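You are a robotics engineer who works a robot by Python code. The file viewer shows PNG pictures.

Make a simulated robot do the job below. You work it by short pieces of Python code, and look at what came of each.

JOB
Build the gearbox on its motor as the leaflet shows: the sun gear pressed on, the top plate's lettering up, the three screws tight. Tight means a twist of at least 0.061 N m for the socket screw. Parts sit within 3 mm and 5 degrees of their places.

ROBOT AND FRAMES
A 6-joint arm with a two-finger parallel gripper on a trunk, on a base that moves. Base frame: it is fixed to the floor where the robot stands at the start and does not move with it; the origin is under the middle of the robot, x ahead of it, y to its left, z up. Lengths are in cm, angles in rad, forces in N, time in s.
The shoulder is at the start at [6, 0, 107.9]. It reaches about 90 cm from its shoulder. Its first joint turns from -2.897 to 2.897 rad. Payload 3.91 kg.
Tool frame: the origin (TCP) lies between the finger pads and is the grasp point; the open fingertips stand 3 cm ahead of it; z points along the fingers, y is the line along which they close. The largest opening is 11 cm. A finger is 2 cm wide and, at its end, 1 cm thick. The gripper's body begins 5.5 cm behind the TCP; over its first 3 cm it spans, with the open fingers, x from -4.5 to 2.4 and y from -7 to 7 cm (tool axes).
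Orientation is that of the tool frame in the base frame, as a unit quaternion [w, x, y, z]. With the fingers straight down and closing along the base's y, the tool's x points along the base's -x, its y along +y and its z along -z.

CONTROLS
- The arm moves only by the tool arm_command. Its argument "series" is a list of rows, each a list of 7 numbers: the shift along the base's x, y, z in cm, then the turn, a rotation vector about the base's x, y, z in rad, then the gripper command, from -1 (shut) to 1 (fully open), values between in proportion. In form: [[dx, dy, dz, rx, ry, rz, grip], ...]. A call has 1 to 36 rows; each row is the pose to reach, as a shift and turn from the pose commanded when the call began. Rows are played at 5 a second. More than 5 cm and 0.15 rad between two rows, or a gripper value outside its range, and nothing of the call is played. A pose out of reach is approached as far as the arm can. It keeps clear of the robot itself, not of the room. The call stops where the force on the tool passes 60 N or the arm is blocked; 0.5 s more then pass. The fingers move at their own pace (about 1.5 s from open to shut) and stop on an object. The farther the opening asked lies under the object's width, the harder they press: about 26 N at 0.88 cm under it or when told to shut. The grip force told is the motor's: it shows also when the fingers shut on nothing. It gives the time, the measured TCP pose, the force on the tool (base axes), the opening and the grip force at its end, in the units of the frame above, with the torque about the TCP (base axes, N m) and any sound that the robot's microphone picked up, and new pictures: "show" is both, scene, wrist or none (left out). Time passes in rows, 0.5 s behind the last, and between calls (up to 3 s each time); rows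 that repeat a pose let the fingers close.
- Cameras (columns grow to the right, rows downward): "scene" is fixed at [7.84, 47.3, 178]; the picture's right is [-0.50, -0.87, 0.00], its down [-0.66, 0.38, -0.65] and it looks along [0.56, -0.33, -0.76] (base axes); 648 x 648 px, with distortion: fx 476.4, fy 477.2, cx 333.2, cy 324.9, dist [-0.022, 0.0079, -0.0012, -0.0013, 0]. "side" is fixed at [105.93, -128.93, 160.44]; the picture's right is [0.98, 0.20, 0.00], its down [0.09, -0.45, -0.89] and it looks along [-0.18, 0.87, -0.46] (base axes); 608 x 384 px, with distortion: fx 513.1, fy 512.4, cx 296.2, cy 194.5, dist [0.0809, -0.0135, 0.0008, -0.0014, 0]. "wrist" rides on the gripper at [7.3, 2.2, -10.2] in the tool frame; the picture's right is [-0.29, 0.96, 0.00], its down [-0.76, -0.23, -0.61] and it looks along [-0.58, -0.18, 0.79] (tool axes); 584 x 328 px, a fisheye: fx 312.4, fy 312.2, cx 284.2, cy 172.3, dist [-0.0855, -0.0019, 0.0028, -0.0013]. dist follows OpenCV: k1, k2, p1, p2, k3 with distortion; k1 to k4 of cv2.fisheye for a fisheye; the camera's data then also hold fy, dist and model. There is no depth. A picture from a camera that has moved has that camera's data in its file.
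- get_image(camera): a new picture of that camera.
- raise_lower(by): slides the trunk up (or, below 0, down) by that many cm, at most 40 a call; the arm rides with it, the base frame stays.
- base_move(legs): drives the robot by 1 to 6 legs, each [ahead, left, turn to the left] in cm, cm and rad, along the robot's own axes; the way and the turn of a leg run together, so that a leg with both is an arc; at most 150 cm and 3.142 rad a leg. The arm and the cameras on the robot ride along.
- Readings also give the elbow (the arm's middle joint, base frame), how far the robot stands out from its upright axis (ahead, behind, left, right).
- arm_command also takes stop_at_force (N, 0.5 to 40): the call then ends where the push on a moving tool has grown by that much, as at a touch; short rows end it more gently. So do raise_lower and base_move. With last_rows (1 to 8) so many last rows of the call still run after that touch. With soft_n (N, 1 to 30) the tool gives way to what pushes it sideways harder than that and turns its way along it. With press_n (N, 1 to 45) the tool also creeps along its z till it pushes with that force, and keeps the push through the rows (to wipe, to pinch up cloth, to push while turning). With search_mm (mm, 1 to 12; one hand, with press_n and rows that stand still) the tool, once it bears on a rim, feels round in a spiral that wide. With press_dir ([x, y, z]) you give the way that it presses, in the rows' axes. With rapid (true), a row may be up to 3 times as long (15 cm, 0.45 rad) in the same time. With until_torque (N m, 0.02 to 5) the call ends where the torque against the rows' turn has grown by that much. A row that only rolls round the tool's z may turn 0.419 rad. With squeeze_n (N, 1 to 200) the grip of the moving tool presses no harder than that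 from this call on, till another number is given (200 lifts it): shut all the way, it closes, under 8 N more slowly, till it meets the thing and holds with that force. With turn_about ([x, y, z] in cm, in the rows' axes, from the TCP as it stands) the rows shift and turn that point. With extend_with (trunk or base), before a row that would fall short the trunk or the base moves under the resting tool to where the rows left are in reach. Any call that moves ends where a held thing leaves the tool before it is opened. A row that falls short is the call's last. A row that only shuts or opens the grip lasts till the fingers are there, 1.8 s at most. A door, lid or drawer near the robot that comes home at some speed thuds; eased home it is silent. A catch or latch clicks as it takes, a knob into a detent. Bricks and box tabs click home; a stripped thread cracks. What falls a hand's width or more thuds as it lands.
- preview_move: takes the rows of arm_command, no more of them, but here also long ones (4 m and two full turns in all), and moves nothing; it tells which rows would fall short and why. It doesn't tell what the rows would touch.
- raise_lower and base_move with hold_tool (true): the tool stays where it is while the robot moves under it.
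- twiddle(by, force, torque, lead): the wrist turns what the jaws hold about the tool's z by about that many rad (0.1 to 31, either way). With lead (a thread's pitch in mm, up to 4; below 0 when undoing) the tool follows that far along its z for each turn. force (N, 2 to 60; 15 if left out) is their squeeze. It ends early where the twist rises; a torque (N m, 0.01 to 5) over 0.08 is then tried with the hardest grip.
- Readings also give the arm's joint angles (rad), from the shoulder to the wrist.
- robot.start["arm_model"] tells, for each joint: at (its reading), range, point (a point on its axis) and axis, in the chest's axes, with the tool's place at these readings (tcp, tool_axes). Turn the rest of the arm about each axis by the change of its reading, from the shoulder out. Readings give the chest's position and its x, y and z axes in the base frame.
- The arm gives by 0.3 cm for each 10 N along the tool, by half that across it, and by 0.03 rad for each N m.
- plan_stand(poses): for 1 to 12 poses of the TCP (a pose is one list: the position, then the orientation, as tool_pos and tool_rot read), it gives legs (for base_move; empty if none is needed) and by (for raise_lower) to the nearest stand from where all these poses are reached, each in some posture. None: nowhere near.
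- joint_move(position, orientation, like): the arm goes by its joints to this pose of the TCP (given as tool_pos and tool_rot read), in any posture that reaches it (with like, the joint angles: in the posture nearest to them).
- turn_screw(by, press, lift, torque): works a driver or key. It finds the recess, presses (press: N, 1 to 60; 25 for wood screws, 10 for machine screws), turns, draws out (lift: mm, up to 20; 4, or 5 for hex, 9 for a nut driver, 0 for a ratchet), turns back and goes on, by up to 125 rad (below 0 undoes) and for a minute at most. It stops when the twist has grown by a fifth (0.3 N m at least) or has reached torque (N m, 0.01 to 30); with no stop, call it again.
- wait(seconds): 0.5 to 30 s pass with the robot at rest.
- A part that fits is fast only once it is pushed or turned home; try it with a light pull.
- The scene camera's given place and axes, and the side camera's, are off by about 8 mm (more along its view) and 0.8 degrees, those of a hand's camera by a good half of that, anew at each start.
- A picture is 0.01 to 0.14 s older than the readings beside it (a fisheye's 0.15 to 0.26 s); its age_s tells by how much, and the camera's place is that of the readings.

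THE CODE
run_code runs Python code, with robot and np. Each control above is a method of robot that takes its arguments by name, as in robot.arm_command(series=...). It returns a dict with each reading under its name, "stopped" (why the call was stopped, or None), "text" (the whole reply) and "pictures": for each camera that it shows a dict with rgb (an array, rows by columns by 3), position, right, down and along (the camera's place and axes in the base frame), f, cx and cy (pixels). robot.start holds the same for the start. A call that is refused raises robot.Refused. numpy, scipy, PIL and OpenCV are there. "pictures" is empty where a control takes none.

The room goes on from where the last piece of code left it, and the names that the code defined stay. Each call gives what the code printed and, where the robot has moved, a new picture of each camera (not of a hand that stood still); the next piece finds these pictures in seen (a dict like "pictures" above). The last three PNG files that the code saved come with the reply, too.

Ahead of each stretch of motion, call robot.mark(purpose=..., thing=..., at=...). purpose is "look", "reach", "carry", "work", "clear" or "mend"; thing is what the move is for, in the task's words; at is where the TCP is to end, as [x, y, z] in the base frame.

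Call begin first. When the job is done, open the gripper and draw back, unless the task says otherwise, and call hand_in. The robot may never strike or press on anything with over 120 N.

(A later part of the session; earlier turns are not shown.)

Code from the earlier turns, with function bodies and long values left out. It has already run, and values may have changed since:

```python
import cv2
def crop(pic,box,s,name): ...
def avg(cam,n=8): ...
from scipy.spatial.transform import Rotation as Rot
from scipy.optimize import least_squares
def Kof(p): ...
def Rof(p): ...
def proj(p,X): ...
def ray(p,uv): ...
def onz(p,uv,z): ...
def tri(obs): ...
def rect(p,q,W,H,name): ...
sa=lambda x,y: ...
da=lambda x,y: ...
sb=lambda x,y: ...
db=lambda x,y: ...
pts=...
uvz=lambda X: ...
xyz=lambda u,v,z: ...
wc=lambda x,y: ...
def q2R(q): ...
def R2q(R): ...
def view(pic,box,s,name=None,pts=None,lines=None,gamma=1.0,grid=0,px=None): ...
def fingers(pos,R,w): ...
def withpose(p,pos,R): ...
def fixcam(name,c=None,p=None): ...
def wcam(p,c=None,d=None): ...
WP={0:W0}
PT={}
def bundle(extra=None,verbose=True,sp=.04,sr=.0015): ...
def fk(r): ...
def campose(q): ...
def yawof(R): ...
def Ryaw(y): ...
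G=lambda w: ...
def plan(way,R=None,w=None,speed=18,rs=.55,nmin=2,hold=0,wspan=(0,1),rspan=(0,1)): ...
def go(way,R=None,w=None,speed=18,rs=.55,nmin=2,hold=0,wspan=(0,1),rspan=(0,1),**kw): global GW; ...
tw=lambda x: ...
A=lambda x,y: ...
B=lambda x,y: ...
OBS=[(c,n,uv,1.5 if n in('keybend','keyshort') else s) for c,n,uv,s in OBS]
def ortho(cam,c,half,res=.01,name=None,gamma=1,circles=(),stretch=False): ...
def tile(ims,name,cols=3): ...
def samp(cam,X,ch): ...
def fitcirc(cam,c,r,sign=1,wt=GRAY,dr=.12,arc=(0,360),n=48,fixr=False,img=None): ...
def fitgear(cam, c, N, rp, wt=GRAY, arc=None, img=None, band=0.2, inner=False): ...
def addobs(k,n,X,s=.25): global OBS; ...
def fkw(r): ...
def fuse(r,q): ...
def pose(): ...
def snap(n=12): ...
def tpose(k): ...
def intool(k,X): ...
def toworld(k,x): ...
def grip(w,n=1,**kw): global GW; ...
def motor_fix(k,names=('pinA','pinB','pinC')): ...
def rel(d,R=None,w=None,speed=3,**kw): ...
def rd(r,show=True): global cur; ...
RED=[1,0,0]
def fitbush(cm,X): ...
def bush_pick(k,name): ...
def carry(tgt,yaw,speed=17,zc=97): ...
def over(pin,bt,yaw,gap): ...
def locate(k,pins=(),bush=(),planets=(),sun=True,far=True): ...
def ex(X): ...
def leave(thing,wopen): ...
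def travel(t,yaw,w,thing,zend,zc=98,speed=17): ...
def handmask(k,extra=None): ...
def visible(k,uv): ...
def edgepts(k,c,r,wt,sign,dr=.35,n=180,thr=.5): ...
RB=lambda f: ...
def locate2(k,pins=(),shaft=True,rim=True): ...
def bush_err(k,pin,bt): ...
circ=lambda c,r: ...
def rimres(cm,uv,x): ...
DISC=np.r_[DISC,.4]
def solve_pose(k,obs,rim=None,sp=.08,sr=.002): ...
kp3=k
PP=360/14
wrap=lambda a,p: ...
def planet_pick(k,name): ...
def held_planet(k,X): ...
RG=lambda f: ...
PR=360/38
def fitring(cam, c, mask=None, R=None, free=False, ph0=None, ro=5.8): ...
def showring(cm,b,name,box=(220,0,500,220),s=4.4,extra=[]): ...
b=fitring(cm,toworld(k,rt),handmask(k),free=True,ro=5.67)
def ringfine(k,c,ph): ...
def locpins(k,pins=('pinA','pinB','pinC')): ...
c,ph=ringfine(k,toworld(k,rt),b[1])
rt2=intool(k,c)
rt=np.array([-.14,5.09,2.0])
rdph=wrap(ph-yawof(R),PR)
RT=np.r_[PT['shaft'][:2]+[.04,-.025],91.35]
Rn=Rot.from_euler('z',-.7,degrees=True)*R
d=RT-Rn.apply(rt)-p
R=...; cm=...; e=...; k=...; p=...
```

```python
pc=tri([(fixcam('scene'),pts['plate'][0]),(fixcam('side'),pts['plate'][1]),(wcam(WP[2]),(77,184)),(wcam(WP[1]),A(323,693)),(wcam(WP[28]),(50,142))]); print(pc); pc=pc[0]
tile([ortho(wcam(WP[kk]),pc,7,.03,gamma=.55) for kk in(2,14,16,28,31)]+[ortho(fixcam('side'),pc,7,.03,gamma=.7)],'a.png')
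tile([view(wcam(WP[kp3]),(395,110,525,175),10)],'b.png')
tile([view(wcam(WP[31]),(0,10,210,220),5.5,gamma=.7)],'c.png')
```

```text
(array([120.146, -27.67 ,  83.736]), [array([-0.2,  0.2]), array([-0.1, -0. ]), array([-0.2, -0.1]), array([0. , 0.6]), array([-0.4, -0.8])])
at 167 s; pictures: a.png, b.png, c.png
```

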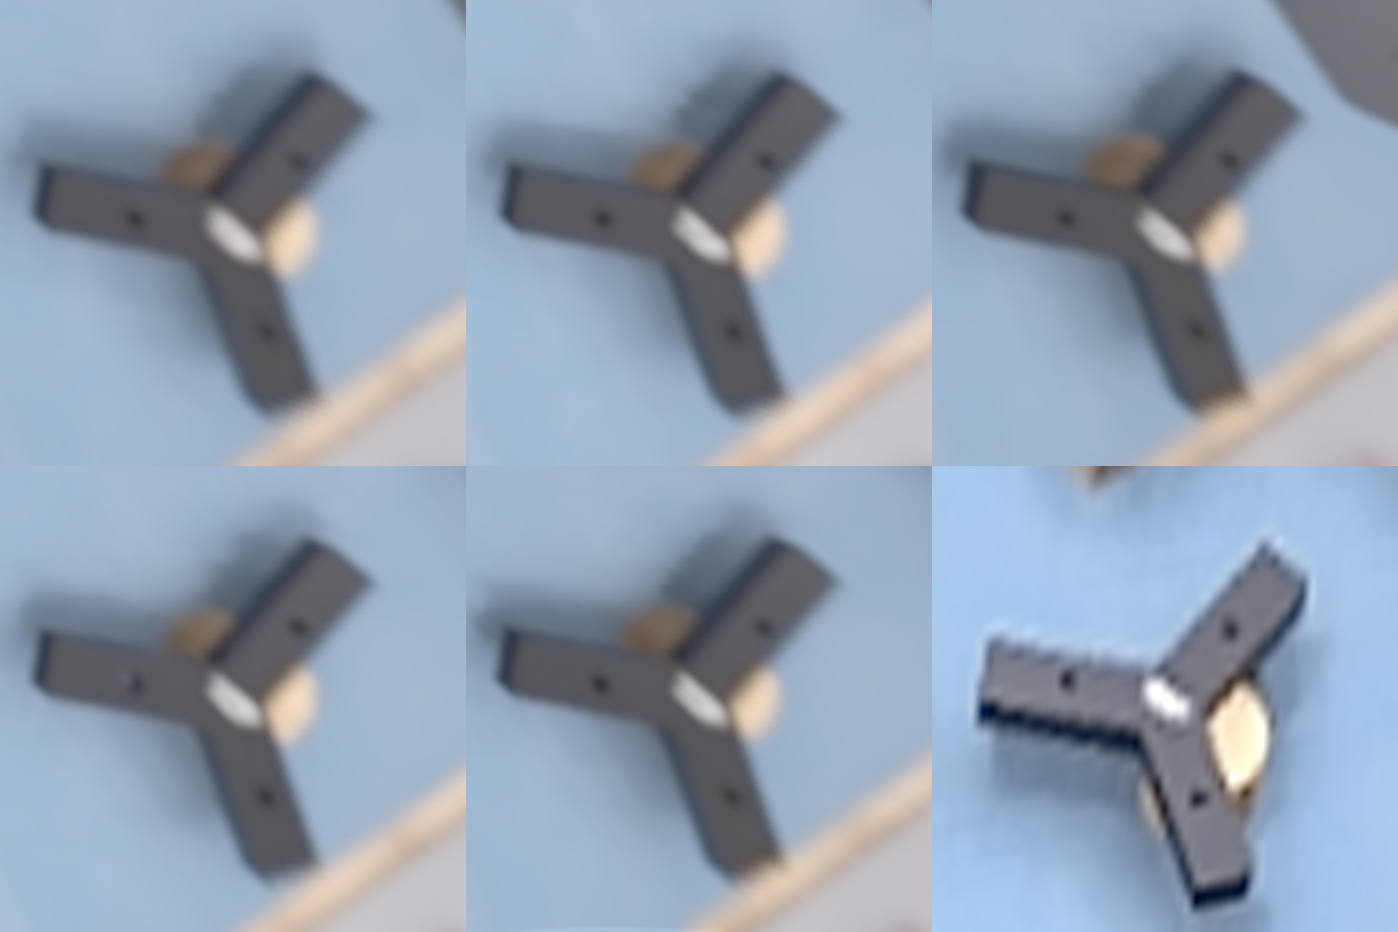

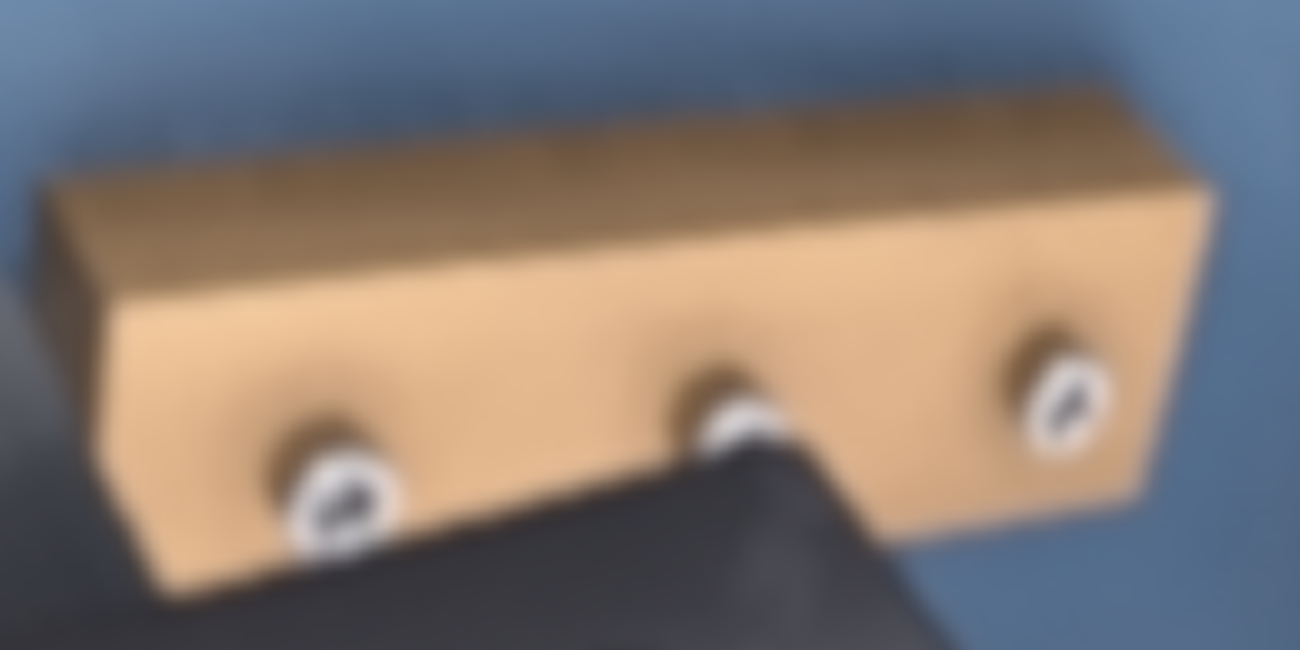

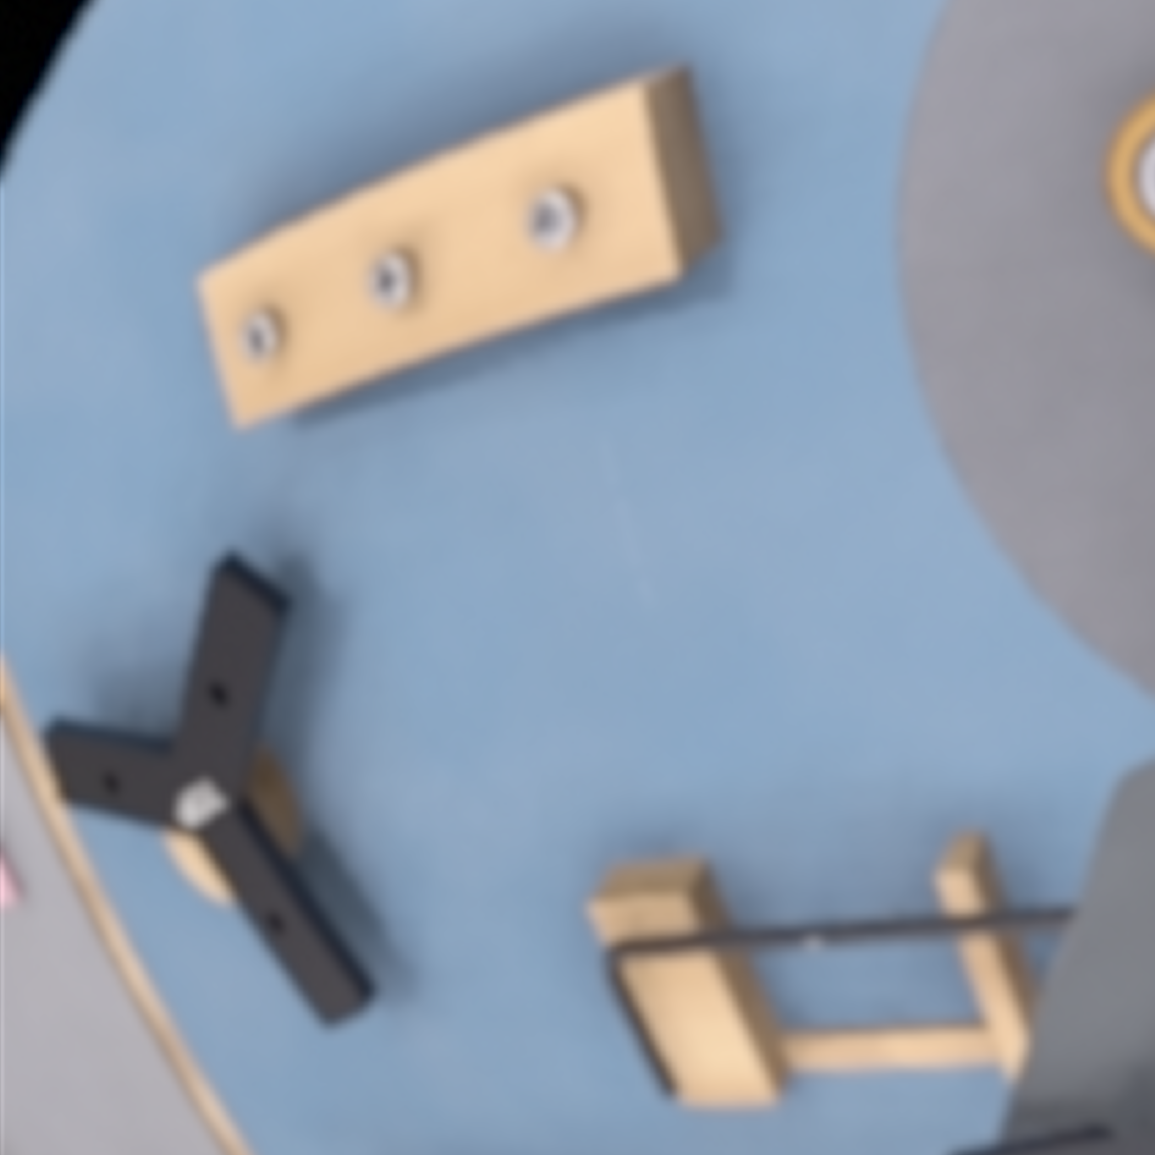

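```python
dirv=lambda a:np.array([np.cos(np.radians(a)),np.sin(np.radians(a)),0])
PC=np.array([120.12,-27.78,83.72])
leave('ring gear',2.0)
t=np.r_[(PC+3.3*dirv(50))[:2],88.3]
travel(t,50,3.0,'top plate',86.2,zc=98,speed=12)
k=snap(); cm=wcam(WP[k]); kpl=k
view(cm,(130,0,440,170),4,'a.png',pts=[PC+3*dirv(50+120*i) for i in range(3)],gamma=.7,grid=20)
```

```text
t 168.1 pos [95.81, -13.46, 91.9] yaw -54.67 tilt [0.263 0.509] F [-0.4, -0.3, 0.0] M [-0.04, 0.03, 0.02] w 2.04 g 0.1 q6 0.895 stop None
    ['mean force: [-0.17, 0.09, 0.09]']
t 175.5 pos [122.15, -25.41, 88.36] yaw 50.16 tilt [ 0.152 -0.055] F [-0.2, 0.7, 0.0] M [0.02, 0.0, -0.03] w 2.95 g 0.0 q6 -1.077 stop None
snap 51 tcp [122.186 -25.304  88.329] yaw 50.05 tilt [ 0.194 -0.11 ]
at 175 s; pictures: scene, wrist, side, a.png
```

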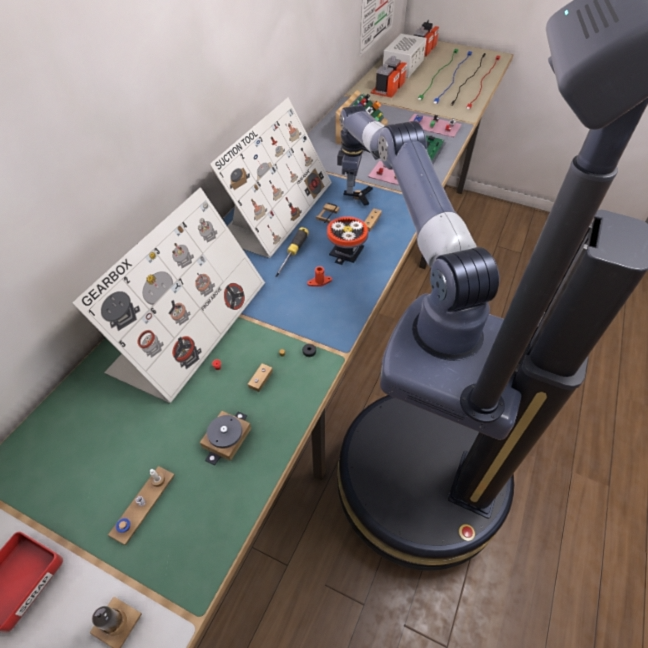

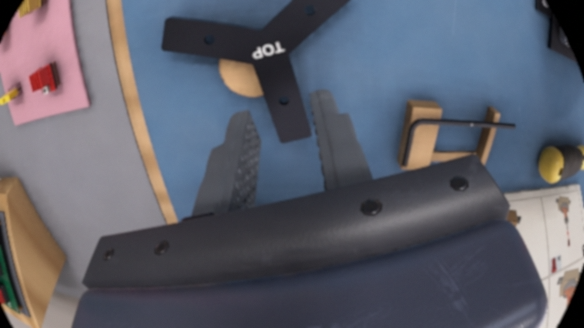

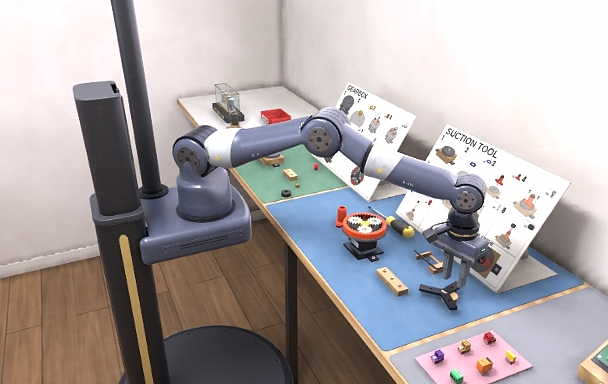

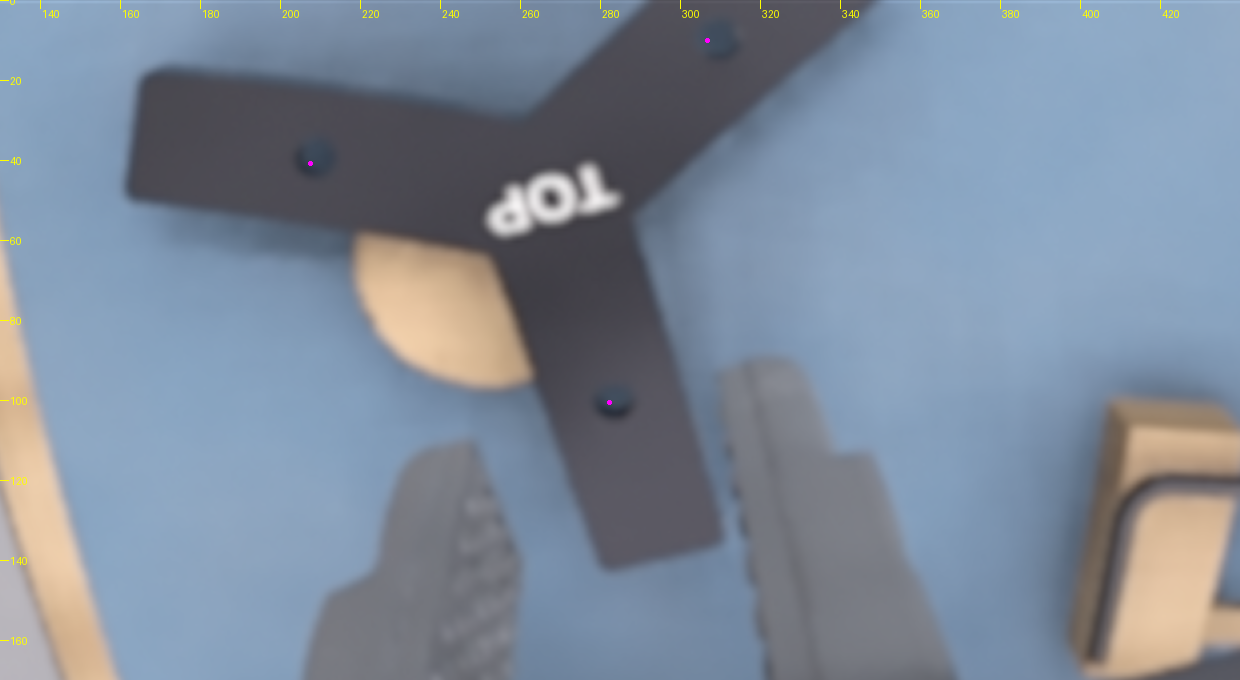

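```python
def plate_holes(cm,guess,sign=1,wt=RED):
    uv=[]
    for X in guess:
        c,r,e=fitcirc(cm,X,.24,sign,wt,dr=.14); print('  hole',c,r,e); uv.append(proj(cm,c)[0])
    return np.array(uv)
def plate_pose(cm,uv,x0):
    s=least_squares(lambda x:(proj(cm,[x[:3]+3*dirv(x[3]+120*i) for i in range(3)])-uv).ravel(),x0); print('plate',s.x,s.fun); return s.x
uv=plate_holes(cm,onz(cm,[(283.5,100.3),(309.5,9.7),(208.6,39.5)],83.72)); x=plate_pose(cm,uv,[*PC,50])
def plate_lines(x,h=0,L=5.72,hw=.9):
    o=[]
    for i in range(3):
        a=x[3]+120*i; o+=[x[:3]+hw/np.sqrt(3)*dirv(a)+hw*dirv(a-90),x[:3]+L*dirv(a)+hw*dirv(a-90),x[:3]+L*dirv(a)+hw*dirv(a+90)]
    return np.array(o+[o[0]])-[0,0,h]
print('puck',fitcirc(cm,[120.8,-27.9,83.2],1.8,-1,RED,dr=.4,arc=(-55,15)))
view(cm,(130,0,440,170),4,'a.png',lines=[plate_lines(x),plate_lines(x,.5)],gamma=.7)
view(wcam(WP[31]),(0,100,90,205),10,'b.png',lines=[plate_lines(x),plate_lines(x,.5)],gamma=.6)
view(wcam(WP[25]),(0,0,90,100),10,'c.png',lines=[plate_lines(x),plate_lines(x,.5)],gamma=.6)
```

```text
hole [121.999 -25.443  83.72 ] 0.26415001911249764 0.005502578415103321
  hole [117.075 -27.155  83.72 ] 0.2638890201836913 0.01253314954486523
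  hole [121.042 -30.589  83.72 ] 0.2690805751336775 0.004139473577413844
plate [120.011 -27.74   83.829  49.241] [-0.083  0.213 -0.105 -0.17   0.201 -0.038]
puck (array([167.204, -54.133,  83.2  ]), np.float64(51.138117366360405), np.float64(0.0))
at 175 s; pictures: a.png, b.png, c.png
```

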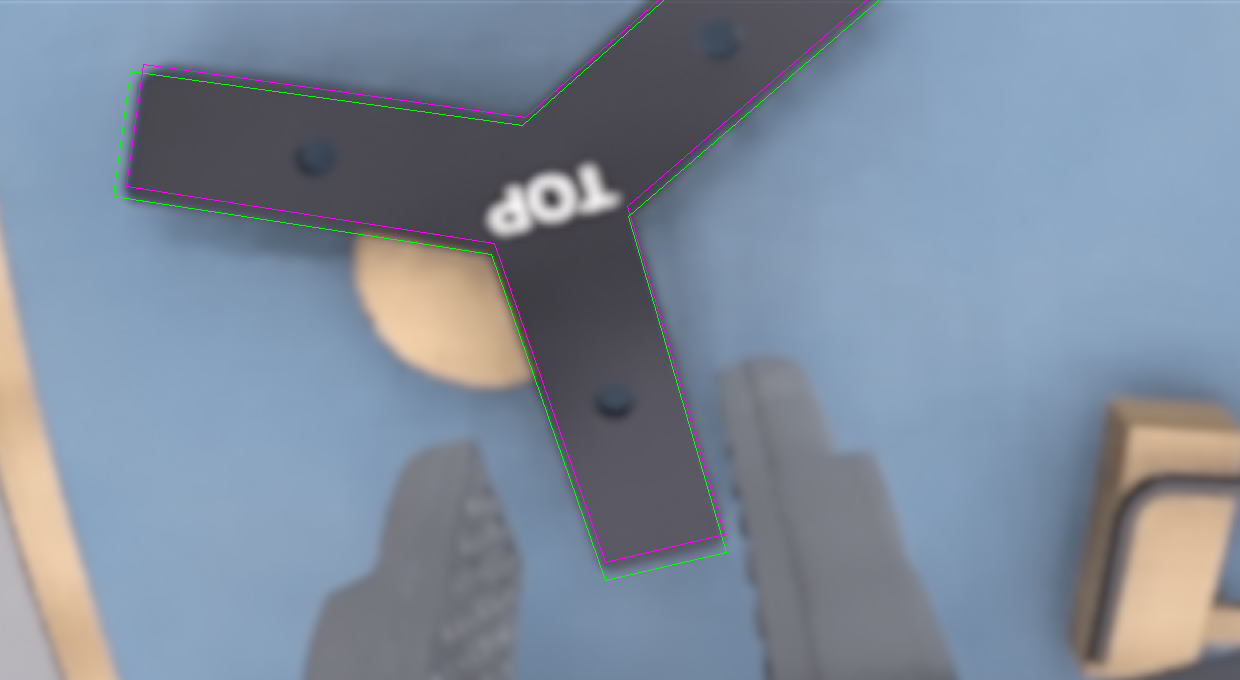

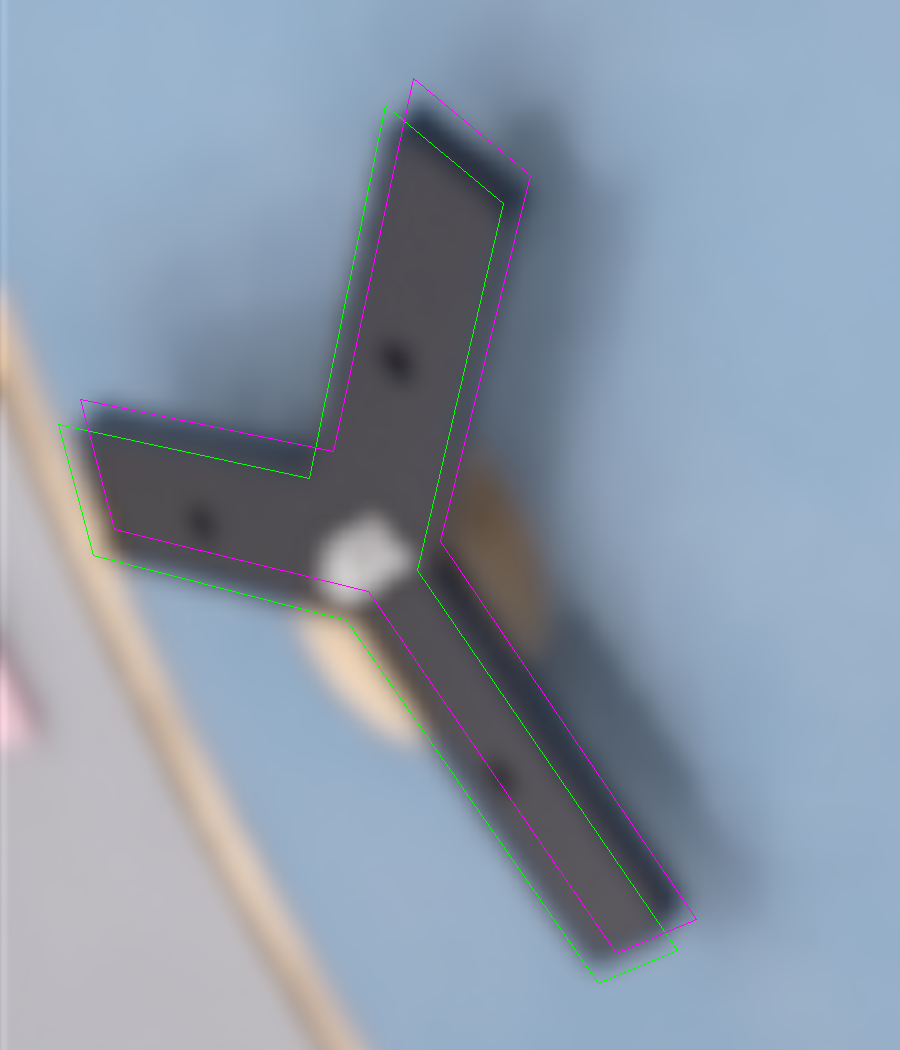

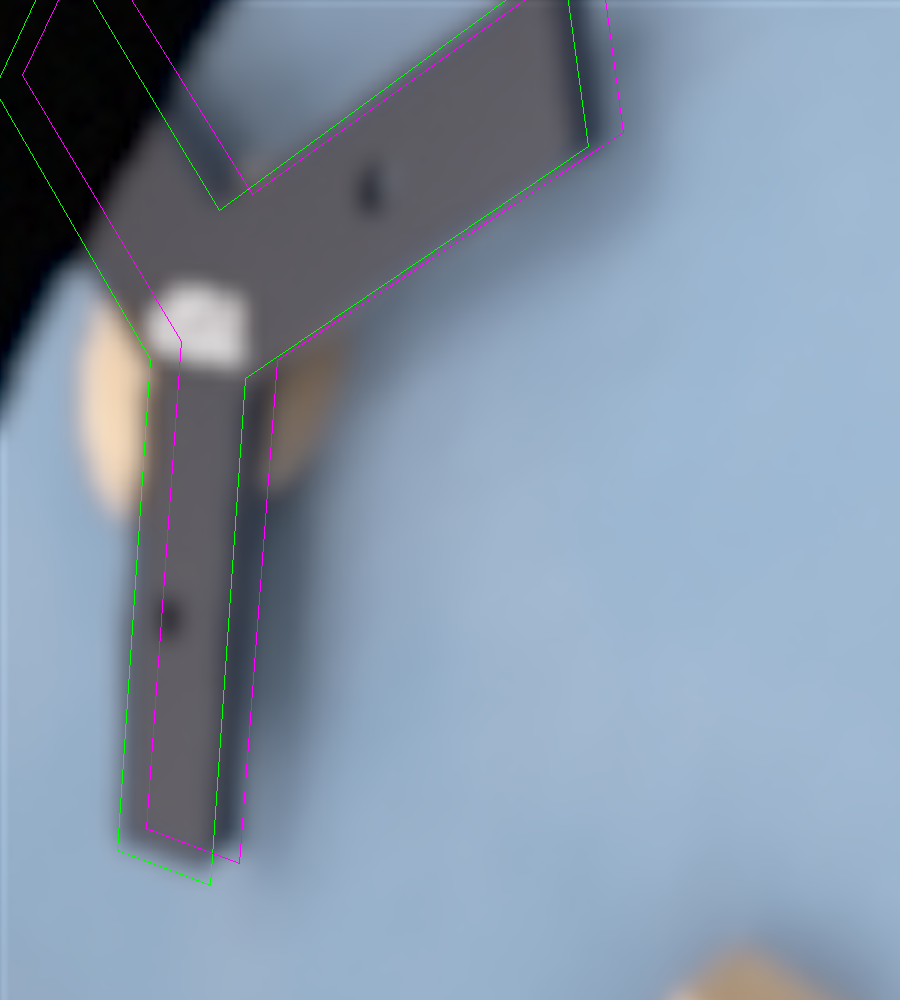

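```python
p,R=tpose(k); g=x[:3]+3.35*dirv(x[3]); g[2]=86.3; d=g-p
rel([[d[0],d[1],-.9],d],Rot.from_euler('z',x[3]-yawof(R),degrees=True)*R,2.7,speed=4)
k=snap(); cm=wcam(WP[k]); uv=plate_holes(cm,[x[:3]+3*dirv(x[3]+120*i) for i in range(3)]); x2=plate_pose(cm,uv,x); print(intool(k,x2[:3]),x2[3]-yawof(WP[k]['tR']))
view(cm,(130,0,440,190),4,'a.png',lines=[plate_lines(x2,L=5.6)],gamma=.7)
```

```text
t 176.7 pos [122.31, -25.05, 86.39] yaw 49.18 tilt [-0.057 -0.152] F [-1.4, -0.4, 3.2] M [-0.08, 0.06, -0.04] w 2.62 g 0.0 q6 -1.058 stop None
snap 52 tcp [122.353 -25.091  86.405] yaw 49.15 tilt [-0.038 -0.135]
  hole [122.127 -25.45   83.829] 0.2446479560679326 0.00755349619321416
  hole [117.24  -27.168  83.829] 0.2765994281068216 0.006717272705405654
  hole [121.169 -30.549  83.829] 0.2620438891832867 0.004178407940115268
plate [120.188 -27.72   83.799  49.339] [-0.056  0.014  0.017 -0.053  0.042  0.04 ]
[ 3.399 -0.079  2.614] 0.1885826542846445
at 177 s; pictures: scene, wrist, side, a.png
```

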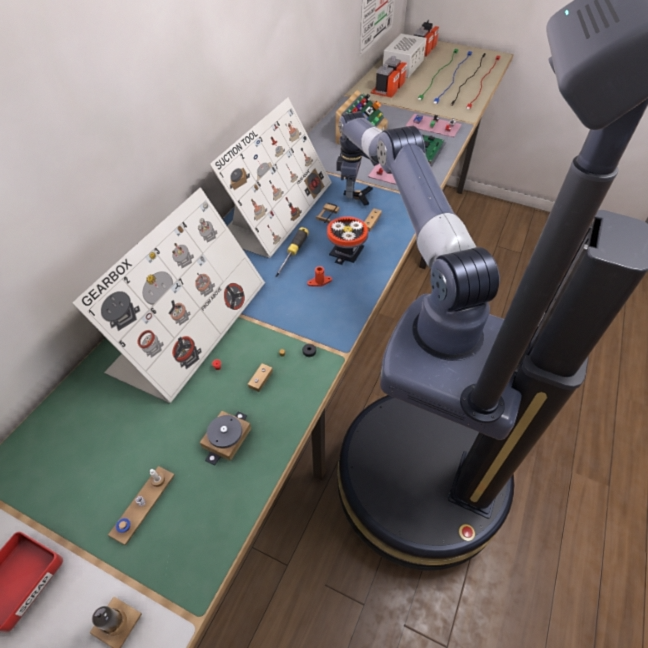

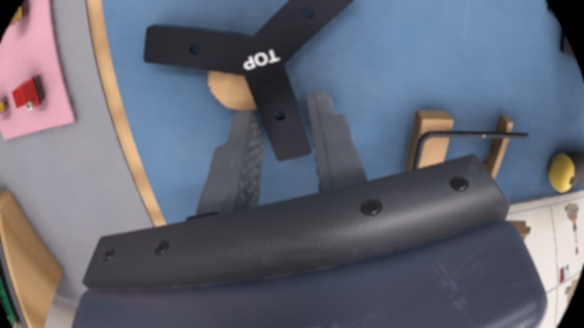

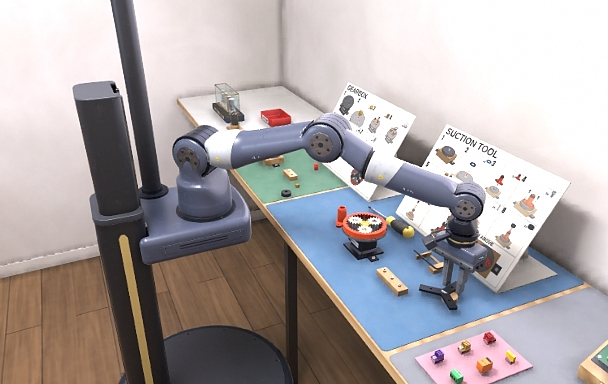

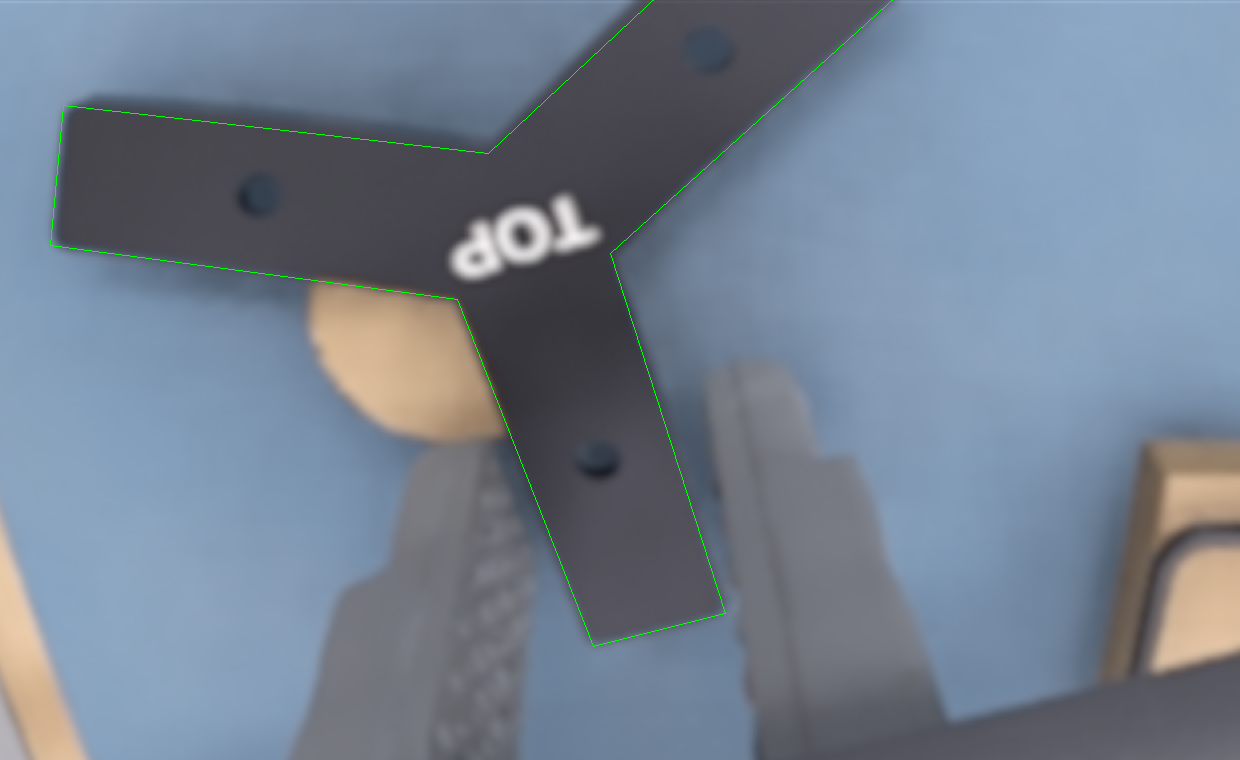

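```python
r=rd(robot.arm_command(series=[[0,0,.07,0,0,0,G(2.7)],[0,0,.07,0,0,0,-1]])); GW=0
k=snap(); cm=wcam(WP[k]); uv=plate_holes(cm,[x2[:3]+3*dirv(x2[3]+120*i) for i in range(3)]); x3=plate_pose(cm,uv,x2); plt_=intool(k,x3[:3]); pdy=x3[3]-yawof(WP[k]['tR']); print(plt_,pdy); uvh=uv; kpl2=k
HT=[intool(k,x3[:3]+3*dirv(x3[3]+120*i)) for i in range(3)]
yw=35.5-pdy; tgt=np.r_[PT['shaft'][:2],91.9]-Ryaw(yw).apply(plt_)
if 1.4<cur['width']<1.9:
    robot.mark(purpose='carry',thing='top plate',at=[float(tgt[0]),float(tgt[1]),93.2])
    p0,_=pose(); e=(tgt-p0)*[1,1,0]; e/=np.linalg.norm(e)
    go([p0+[0,0,2.5],p0+e*2.5+[0,0,7.5],np.r_[((p0+tgt)/2)[:2],96.8],tgt-e*2+[0,0,1.7],tgt+[0,0,.6],tgt],yw,speed=12,hold=1,rspan=(.15,.85))
    k=snap(); cm=wcam(WP[k]); view(cm,(150,0,400,180),5,'a.png',pts=[PT[n] for n in('pinA','pinB','pinC','shaft')],px=uvh,lines=[circ(DISC[:3],DISC[3])],gamma=.7)
```

```text
t 177.4 pos [122.39, -25.19, 86.27] yaw 49.18 tilt [-0.113 -0.304] F [-0.3, -0.9, 4.0] M [-0.09, -0.01, -0.02] w 1.85 g 26.1 q6 -1.056 stop None
snap 53 tcp [122.379 -25.129  86.377] yaw 49.14 tilt [ 0.003 -0.329]
  hole [122.083 -25.481  83.799] 0.26159223912013785 0.004801482747123452
  hole [117.202 -27.201  83.799] 0.2737944588085169 0.007747778435282571
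  hole [121.139 -30.577  83.799] 0.2635799666880216 0.0034120045625551376
plate [120.152 -27.749  83.764  49.429] [-0.033  0.081 -0.038 -0.064  0.077 -0.014]
[ 3.428 -0.02   2.627] 0.2927150370361531
t 181.9 pos [102.75, -8.78, 94.51] yaw 35.28 tilt [0.218 0.069] F [-0.5, 0.2, 0.0] M [0.02, 0.0, 0.02] w 1.83 g 26.6 q6 -0.557 stop None
snap 54 tcp [102.751  -8.747  94.527] yaw 35.26 tilt [0.328 0.093]
at 182 s; pictures: scene, wrist, side, a.png
```

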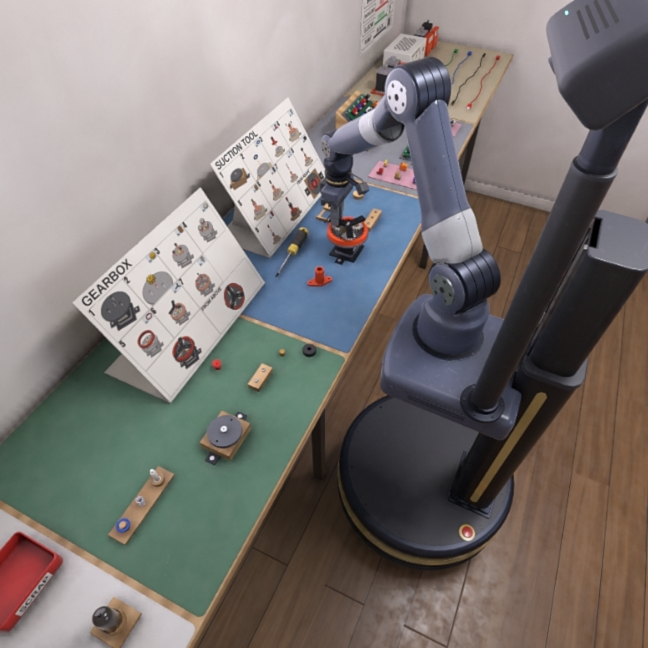

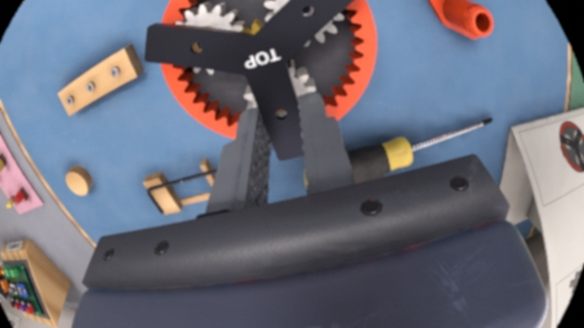

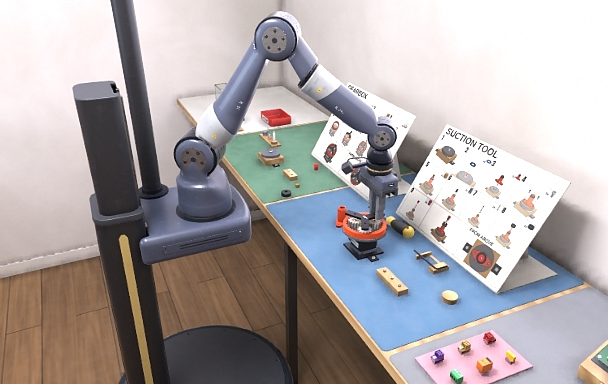

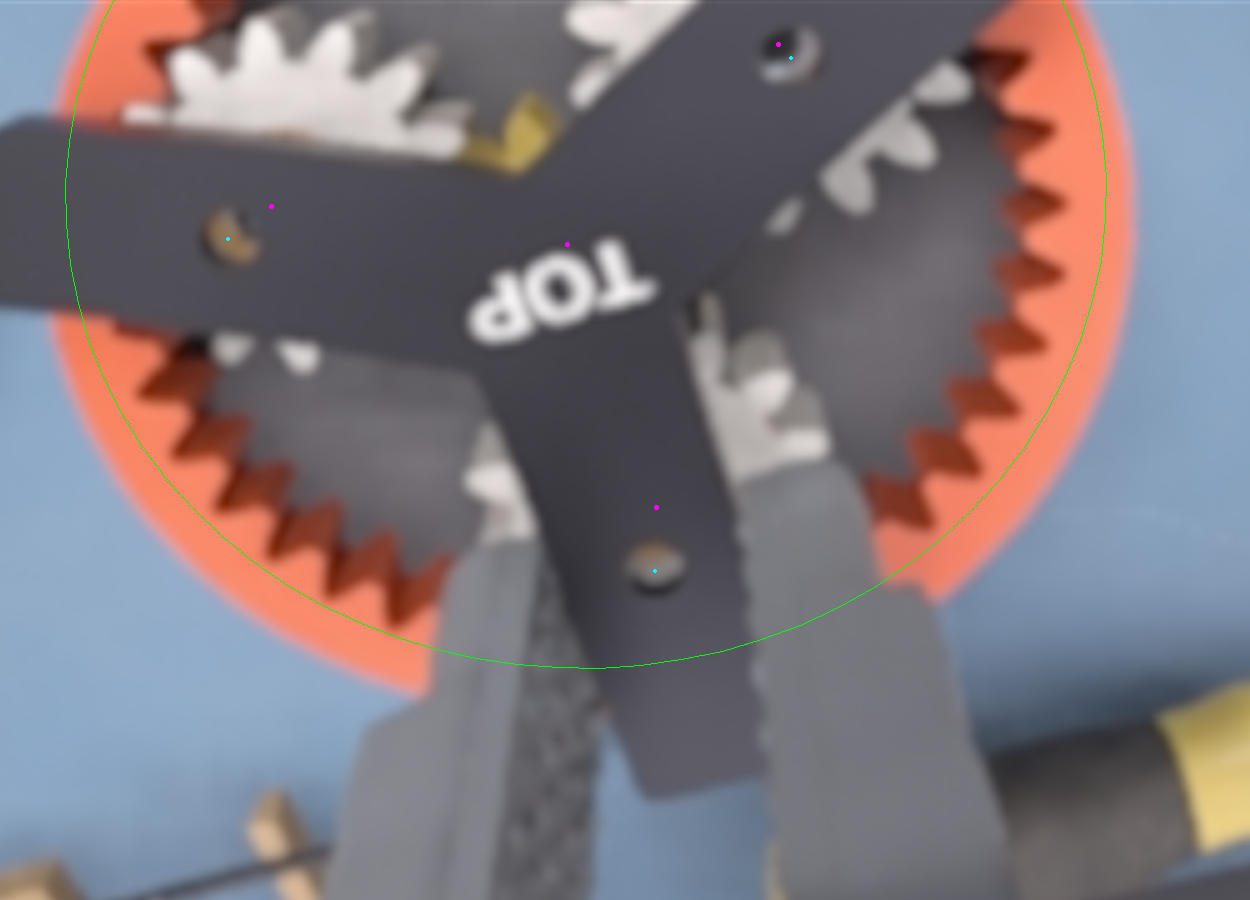

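```python
kpm=k
def fitscrew(cm,X):
    c,r,e=fitcirc(cm,X,.35,-1,[-.6,0,1],dr=.2); return c,r,e
for kk in (2,7,14,15,16,26,28,31):
    c_=wcam(WP[kk]); o=[]
    for n in('scr1','scr2','scr3'):
        if kk==26 and n=='scr2': continue
        c,r,e=fitscrew(c_,np.r_[PT[n][:2],83.8]); o.append((c[:2]-PT[n][:2],round(r,2))); addobs(kk,n,c,.35)
    print(kk,o)
for kk in (28,31):
    c_=wcam(WP[kk])
    for n in('pinB','pinC')+(('pinA',) if kk==31 else ()): addobs(kk,n,fitcirc(c_,PT[n],.2,dr=.15)[0])
    addobs(kk,'redtop',fitcirc(c_,PT['redtop'],.7,wt=[1,0,0],dr=.25)[0],.8); addobs(kk,'rh0',fitcirc(c_,PT['rh0'],.2,wt=[1,0,0],dr=.18)[0],.4)
for n in('scr1','scr2','scr3'): addobs(k,n,fitscrew(cm,np.r_[PT[n][:2],83.8])[0],.35)
addobs(k,'redtop',fitcirc(cm,PT['redtop'],.7,wt=[1,0,0],dr=.25)[0],.8)
OBS.append((k,'pinC',(150+781/5,46/5),.6))
old={n:PT[n].copy() for n in PT}
bundle(ex,sp=.07,sr=.002); print('shift',PT['shaft']-old['shaft']); DISC[:3]+=PT['pinA']-old['pinA']; SUNTOP=PT['suntop'].copy()
cm=wcam(WP[k]); print(WP[k]['d'])
uv=plate_holes(cm,[toworld(k,h) for h in HT],-1)
# shift of the lettering since the grasp
def lshift(k1,k2,box):
    a=WP[k1]['f32'][box[1]:box[3],box[0]:box[2]].mean(2);b=WP[k2]['f32'][box[1]:box[3],box[0]:box[2]].mean(2)
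    return cv2.findTransformECC(a,b,np.eye(2,3,dtype=np.float32),cv2.MOTION_TRANSLATION)[1][:,2]
print('lettering shift',lshift(kpl2,k,(240,45,285,72)))
for h,n in zip(HT,('pinA','pinC','pinB')): print(n,PT[n]-toworld(k,h))
```

```text
2 [(array([0.017, 0.008]), np.float64(0.41)), (array([ 0.013, -0.036]), np.float64(0.41)), (array([ 0.033, -0.067]), np.float64(0.41))]
7 [(array([ 0.002, -0.005]), np.float64(0.41)), (array([ 0.028, -0.038]), np.float64(0.41)), (array([ 0.023, -0.064]), np.float64(0.42))]
14 [(array([ 0.036, -0.014]), np.float64(0.41)), (array([ 0.031, -0.058]), np.float64(0.42)), (array([ 0.038, -0.07 ]), np.float64(0.43))]
15 [(array([0.019, 0.01 ]), np.float64(0.41)), (array([ 0.023, -0.038]), np.float64(0.43)), (array([-0.02 , -0.052]), np.float64(0.43))]
16 [(array([0.001, 0.016]), np.float64(0.41)), (array([-0.003,  0.002]), np.float64(0.41)), (array([ 0.011, -0.041]), np.float64(0.41))]
26 [(array([0.067, 0.261]), np.float64(0.43)), (array([0.101, 0.108]), np.float64(0.42))]
28 [(array([0.018, 0.014]), np.float64(0.41)), (array([ 0.005, -0.025]), np.float64(0.42)), (array([ 0.012, -0.047]), np.float64(0.43))]
31 [(array([0.012, 0.012]), np.float64(0.41)), (array([ 0.011, -0.006]), np.float64(0.41)), (array([-0.   , -0.003]), np.float64(0.41))]
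cost 49.668341335909204
scene [ 1.547 -0.639 -2.256] [-0.615  0.314 -0.937] +- [0.181 0.256 0.19 ] [0.101 0.131 0.083]
side [0.148 0.242 0.254] [-0.304 -0.11   0.399] +- [0.253 0.196 0.267] [0.098 0.1   0.108]
wrist [-0.327 -0.147 -0.496] [-0.491  0.183  0.153] +- [0.046 0.039 0.1  ] [0.124 0.072 0.059]
b1 [49.223 50.738 83.236] uv [12.972 69.491] +- [0.07  0.077 0.115]
b2 [74.992 42.922 83.236] uv [-8.296 86.007] +- [0.068 0.071 0.115]
b3 [67.107 24.809 83.237] uv [-18.523  69.107] +- [0.059 0.057 0.115]
black [72.579 16.109 83.082] uv [-28.787  68.546] +- [0.093 0.071 0.144]
brass [75.128 22.258 83.022] uv [-25.24  74.18] +- [0.107 0.101 0.156]
keybend [118.895 -18.091  83.422] uv [-83.461  86.589] +- [0.332 0.437 0.411]
keyshort [121.632 -16.344  83.295] uv [-83.616  89.832] +- [0.334 0.438 0.414]
keytip [113.401 -10.726  83.236] uv [-74.275  86.361] +- [0.089 0.074 0.161]
leg [72.747 13.492 -0.004] uv [-31.019  67.171] +- [0.571 0.491 0.1  ]
pinA [102.487  -8.999  90.298] uv [-66.56  78.45] +- [0.036 0.037 0.103]
pinB [100.33  -13.725  90.294] uv [-69.171  73.959] +- [0.036 0.037 0.103]
pinC [97.31  -9.502 90.297] uv [-63.978  73.934] +- [0.036 0.036 0.103]
planet1 [62.571 29.695 83.249] uv [-11.915  68.227] +- [0.055 0.06  0.106]
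planet2 [82.303 22.775 83.25 ] uv [-28.964  80.334] +- [0.053 0.057 0.106]
planet3 [111.234 -36.722  83.248] uv [-94.241  69.572] +- [0.058 0.058 0.106]
redtop [92.527  2.484 86.71 ] uv [-51.432  76.955] +- [0.043 0.047 0.108]
rh0 [91.969 -0.157 82.388] uv [-53.266  74.974] +- [0.044 0.046 0.11 ]
rh1 [93.088  5.109 82.388] uv [-49.614  78.93 ] +- [0.053 0.049 0.111]
scr1 [106.242 -22.005  83.878] uv [-79.345  74.   ] +- [0.047 0.047 0.11 ]
scr2 [108.096 -24.598  83.878] uv [-82.532  74.015] +- [0.05  0.051 0.11 ]
scr3 [109.952 -27.193  83.877] uv [-85.722  74.031] +- [0.052 0.054 0.11 ]
shaft [100.043 -10.741  89.994] uv [-66.569  75.449] +- [0.036 0.036 0.106]
sun [88.471  9.973 83.25 ] uv [-42.976  77.972] +- [0.047 0.046 0.106]
suntop [100.043 -10.744  89.873] uv [-66.571  75.447] +- [0.036 0.037 0.107]
shift [-0.018 -0.042  0.033]
[ 0.013 -0.012  0.001  0.001 -0.     0.001]
  hole [102.328  -9.048  91.912] 0.20961536353077836 0.010092101282455697
  hole [97.178 -9.64  91.87 ] 0.3011584845049295 0.001946123822146817
  hole [100.189 -13.712  91.858] 0.24712115205586224 0.011874654893698988
lettering shift [0.001 0.034]
pinA [ 0.055  0.005 -1.613]
pinC [ 0.048  0.011 -1.573]
pinB [ 0.042  0.011 -1.563]
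at 182 s; pictures: none, as the robot has not moved
```

```python
def locfar(k,extra=[]):
    WP[k]['d']=np.zeros(6); cm=wcam(WP[k]); obs=[]
    for n in('scr1','scr2','scr3'):
        if visible(k,proj(cm,circ(PT[n],.5))).all(): obs.append((PT[n],proj(cm,fitscrew(cm,PT[n])[0])[0],.3))
    if visible(k,proj(cm,circ(PT['redtop'],.8))).all(): obs.append((PT['redtop'],proj(cm,fitcirc(cm,PT['redtop'],.7,wt=[1,0,0],dr=.25)[0])[0],.5))
    return solve_pose(k,obs+extra)
rel([[.04,.01,-.3],[.04,.01,-.85]],speed=2)
k=snap(); cm=locfar(k)
for h,n in zip(HT,('pinA','pinC','pinB')): print(n,PT[n]-toworld(k,h))
view(cm,(170,0,340,135),7,'a.png',pts=[PT[n] for n in('pinA','pinB','pinC')],px=uvh,gamma=.7)
```

```text
t 182.9 pos [102.8, -8.65, 93.52] yaw 35.28 tilt [ 0.362 -0.005] F [-0.4, -0.5, -1.7] M [0.0, -0.02, 0.03] w 1.83 g 26.3 q6 -0.557 stop None
snap 55 tcp [102.869  -8.744  93.554] yaw 35.29 tilt [0.386 0.057]
locate d [ 0.006 -0.046  0.08 ] [-0.044 -0.013  0.007] res [ 0.2 -0.  -0.3  0.6 -0.2 -0.4  0.1 -0.1] rim None
pinA [-0.059  0.041 -0.719]
pinC [-0.065  0.044 -0.674]
pinB [-0.068  0.046 -0.677]
at 183 s; pictures: scene, wrist, side, a.png
```

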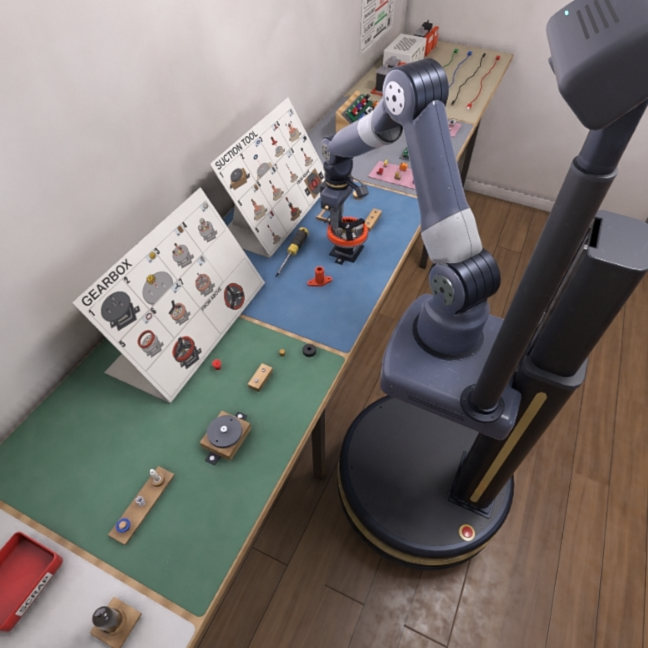

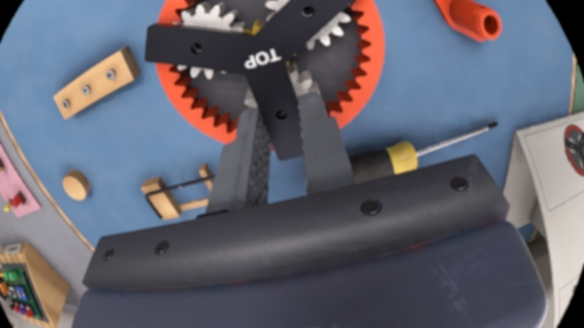

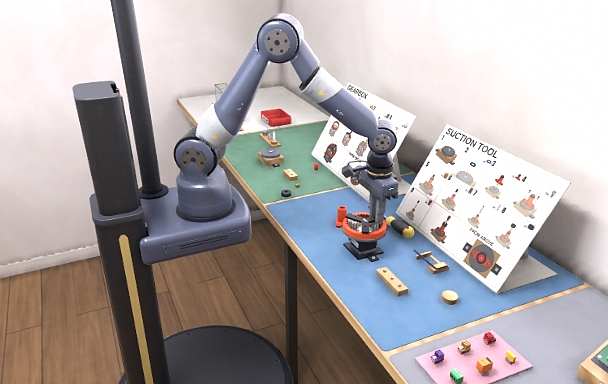

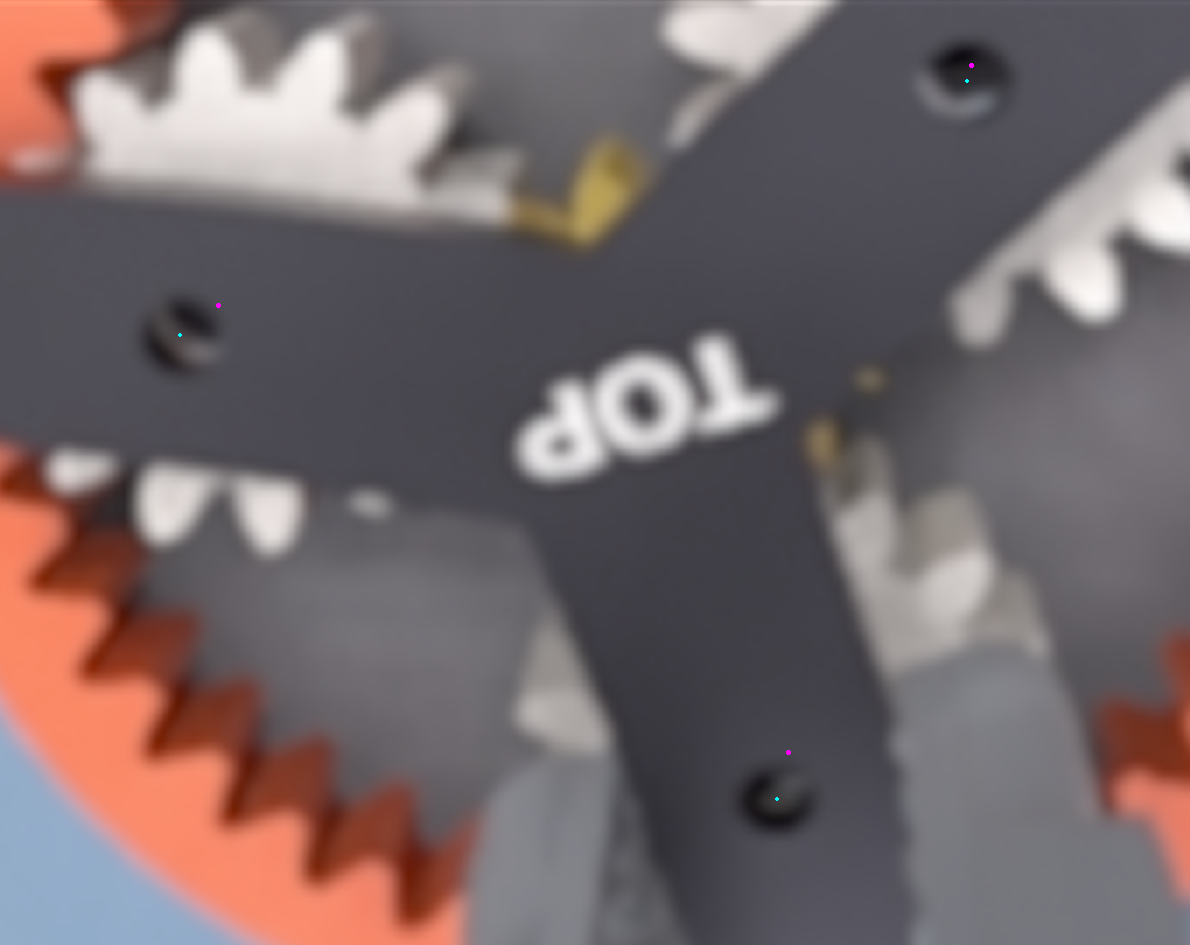

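```python
rel([[-.04,.04,-.06],[-.04,.04,-.7]],speed=.7,stop_at_force=3)
k=snap(); cm=locfar(k)
for h,n in zip(HT,('pinA','pinC','pinB')): print(n,PT[n]-toworld(k,h))
print('lettering shift',lshift(kpl2,k,(240,45,285,72)))
view(cm,(170,0,340,135),7,'a.png',pts=[PT[n] for n in('pinA','pinB','pinC')],px=uvh,gamma=.6)
```

```text
t 184.8 pos [102.74, -8.72, 93.25] yaw 35.28 tilt [ 0.362 -0.005] F [-0.4, -0.5, 1.2] M [0.01, -0.05, 0.02] w 1.83 g 25.7 q6 -0.557 stop stopped in row 7: the force on the tool changed by as much as was asked; the commanded pose now lies on the row's line, as far along as the tool got
snap 56 tcp [102.808  -8.745  93.308] yaw 35.30 tilt [0.363 0.01 ]
locate d [0.063 0.017 0.015] [ 0.008 -0.01   0.006] res [-0.2 -0.   0.1  0.3  0.1 -0.1  0.   0.1] rim None
pinA [-0.054 -0.02  -0.408]
pinC [-0.06  -0.016 -0.366]
pinB [-0.065 -0.014 -0.367]
lettering shift [0.108 0.337]
at 185 s; pictures: scene, wrist, side, a.png
```

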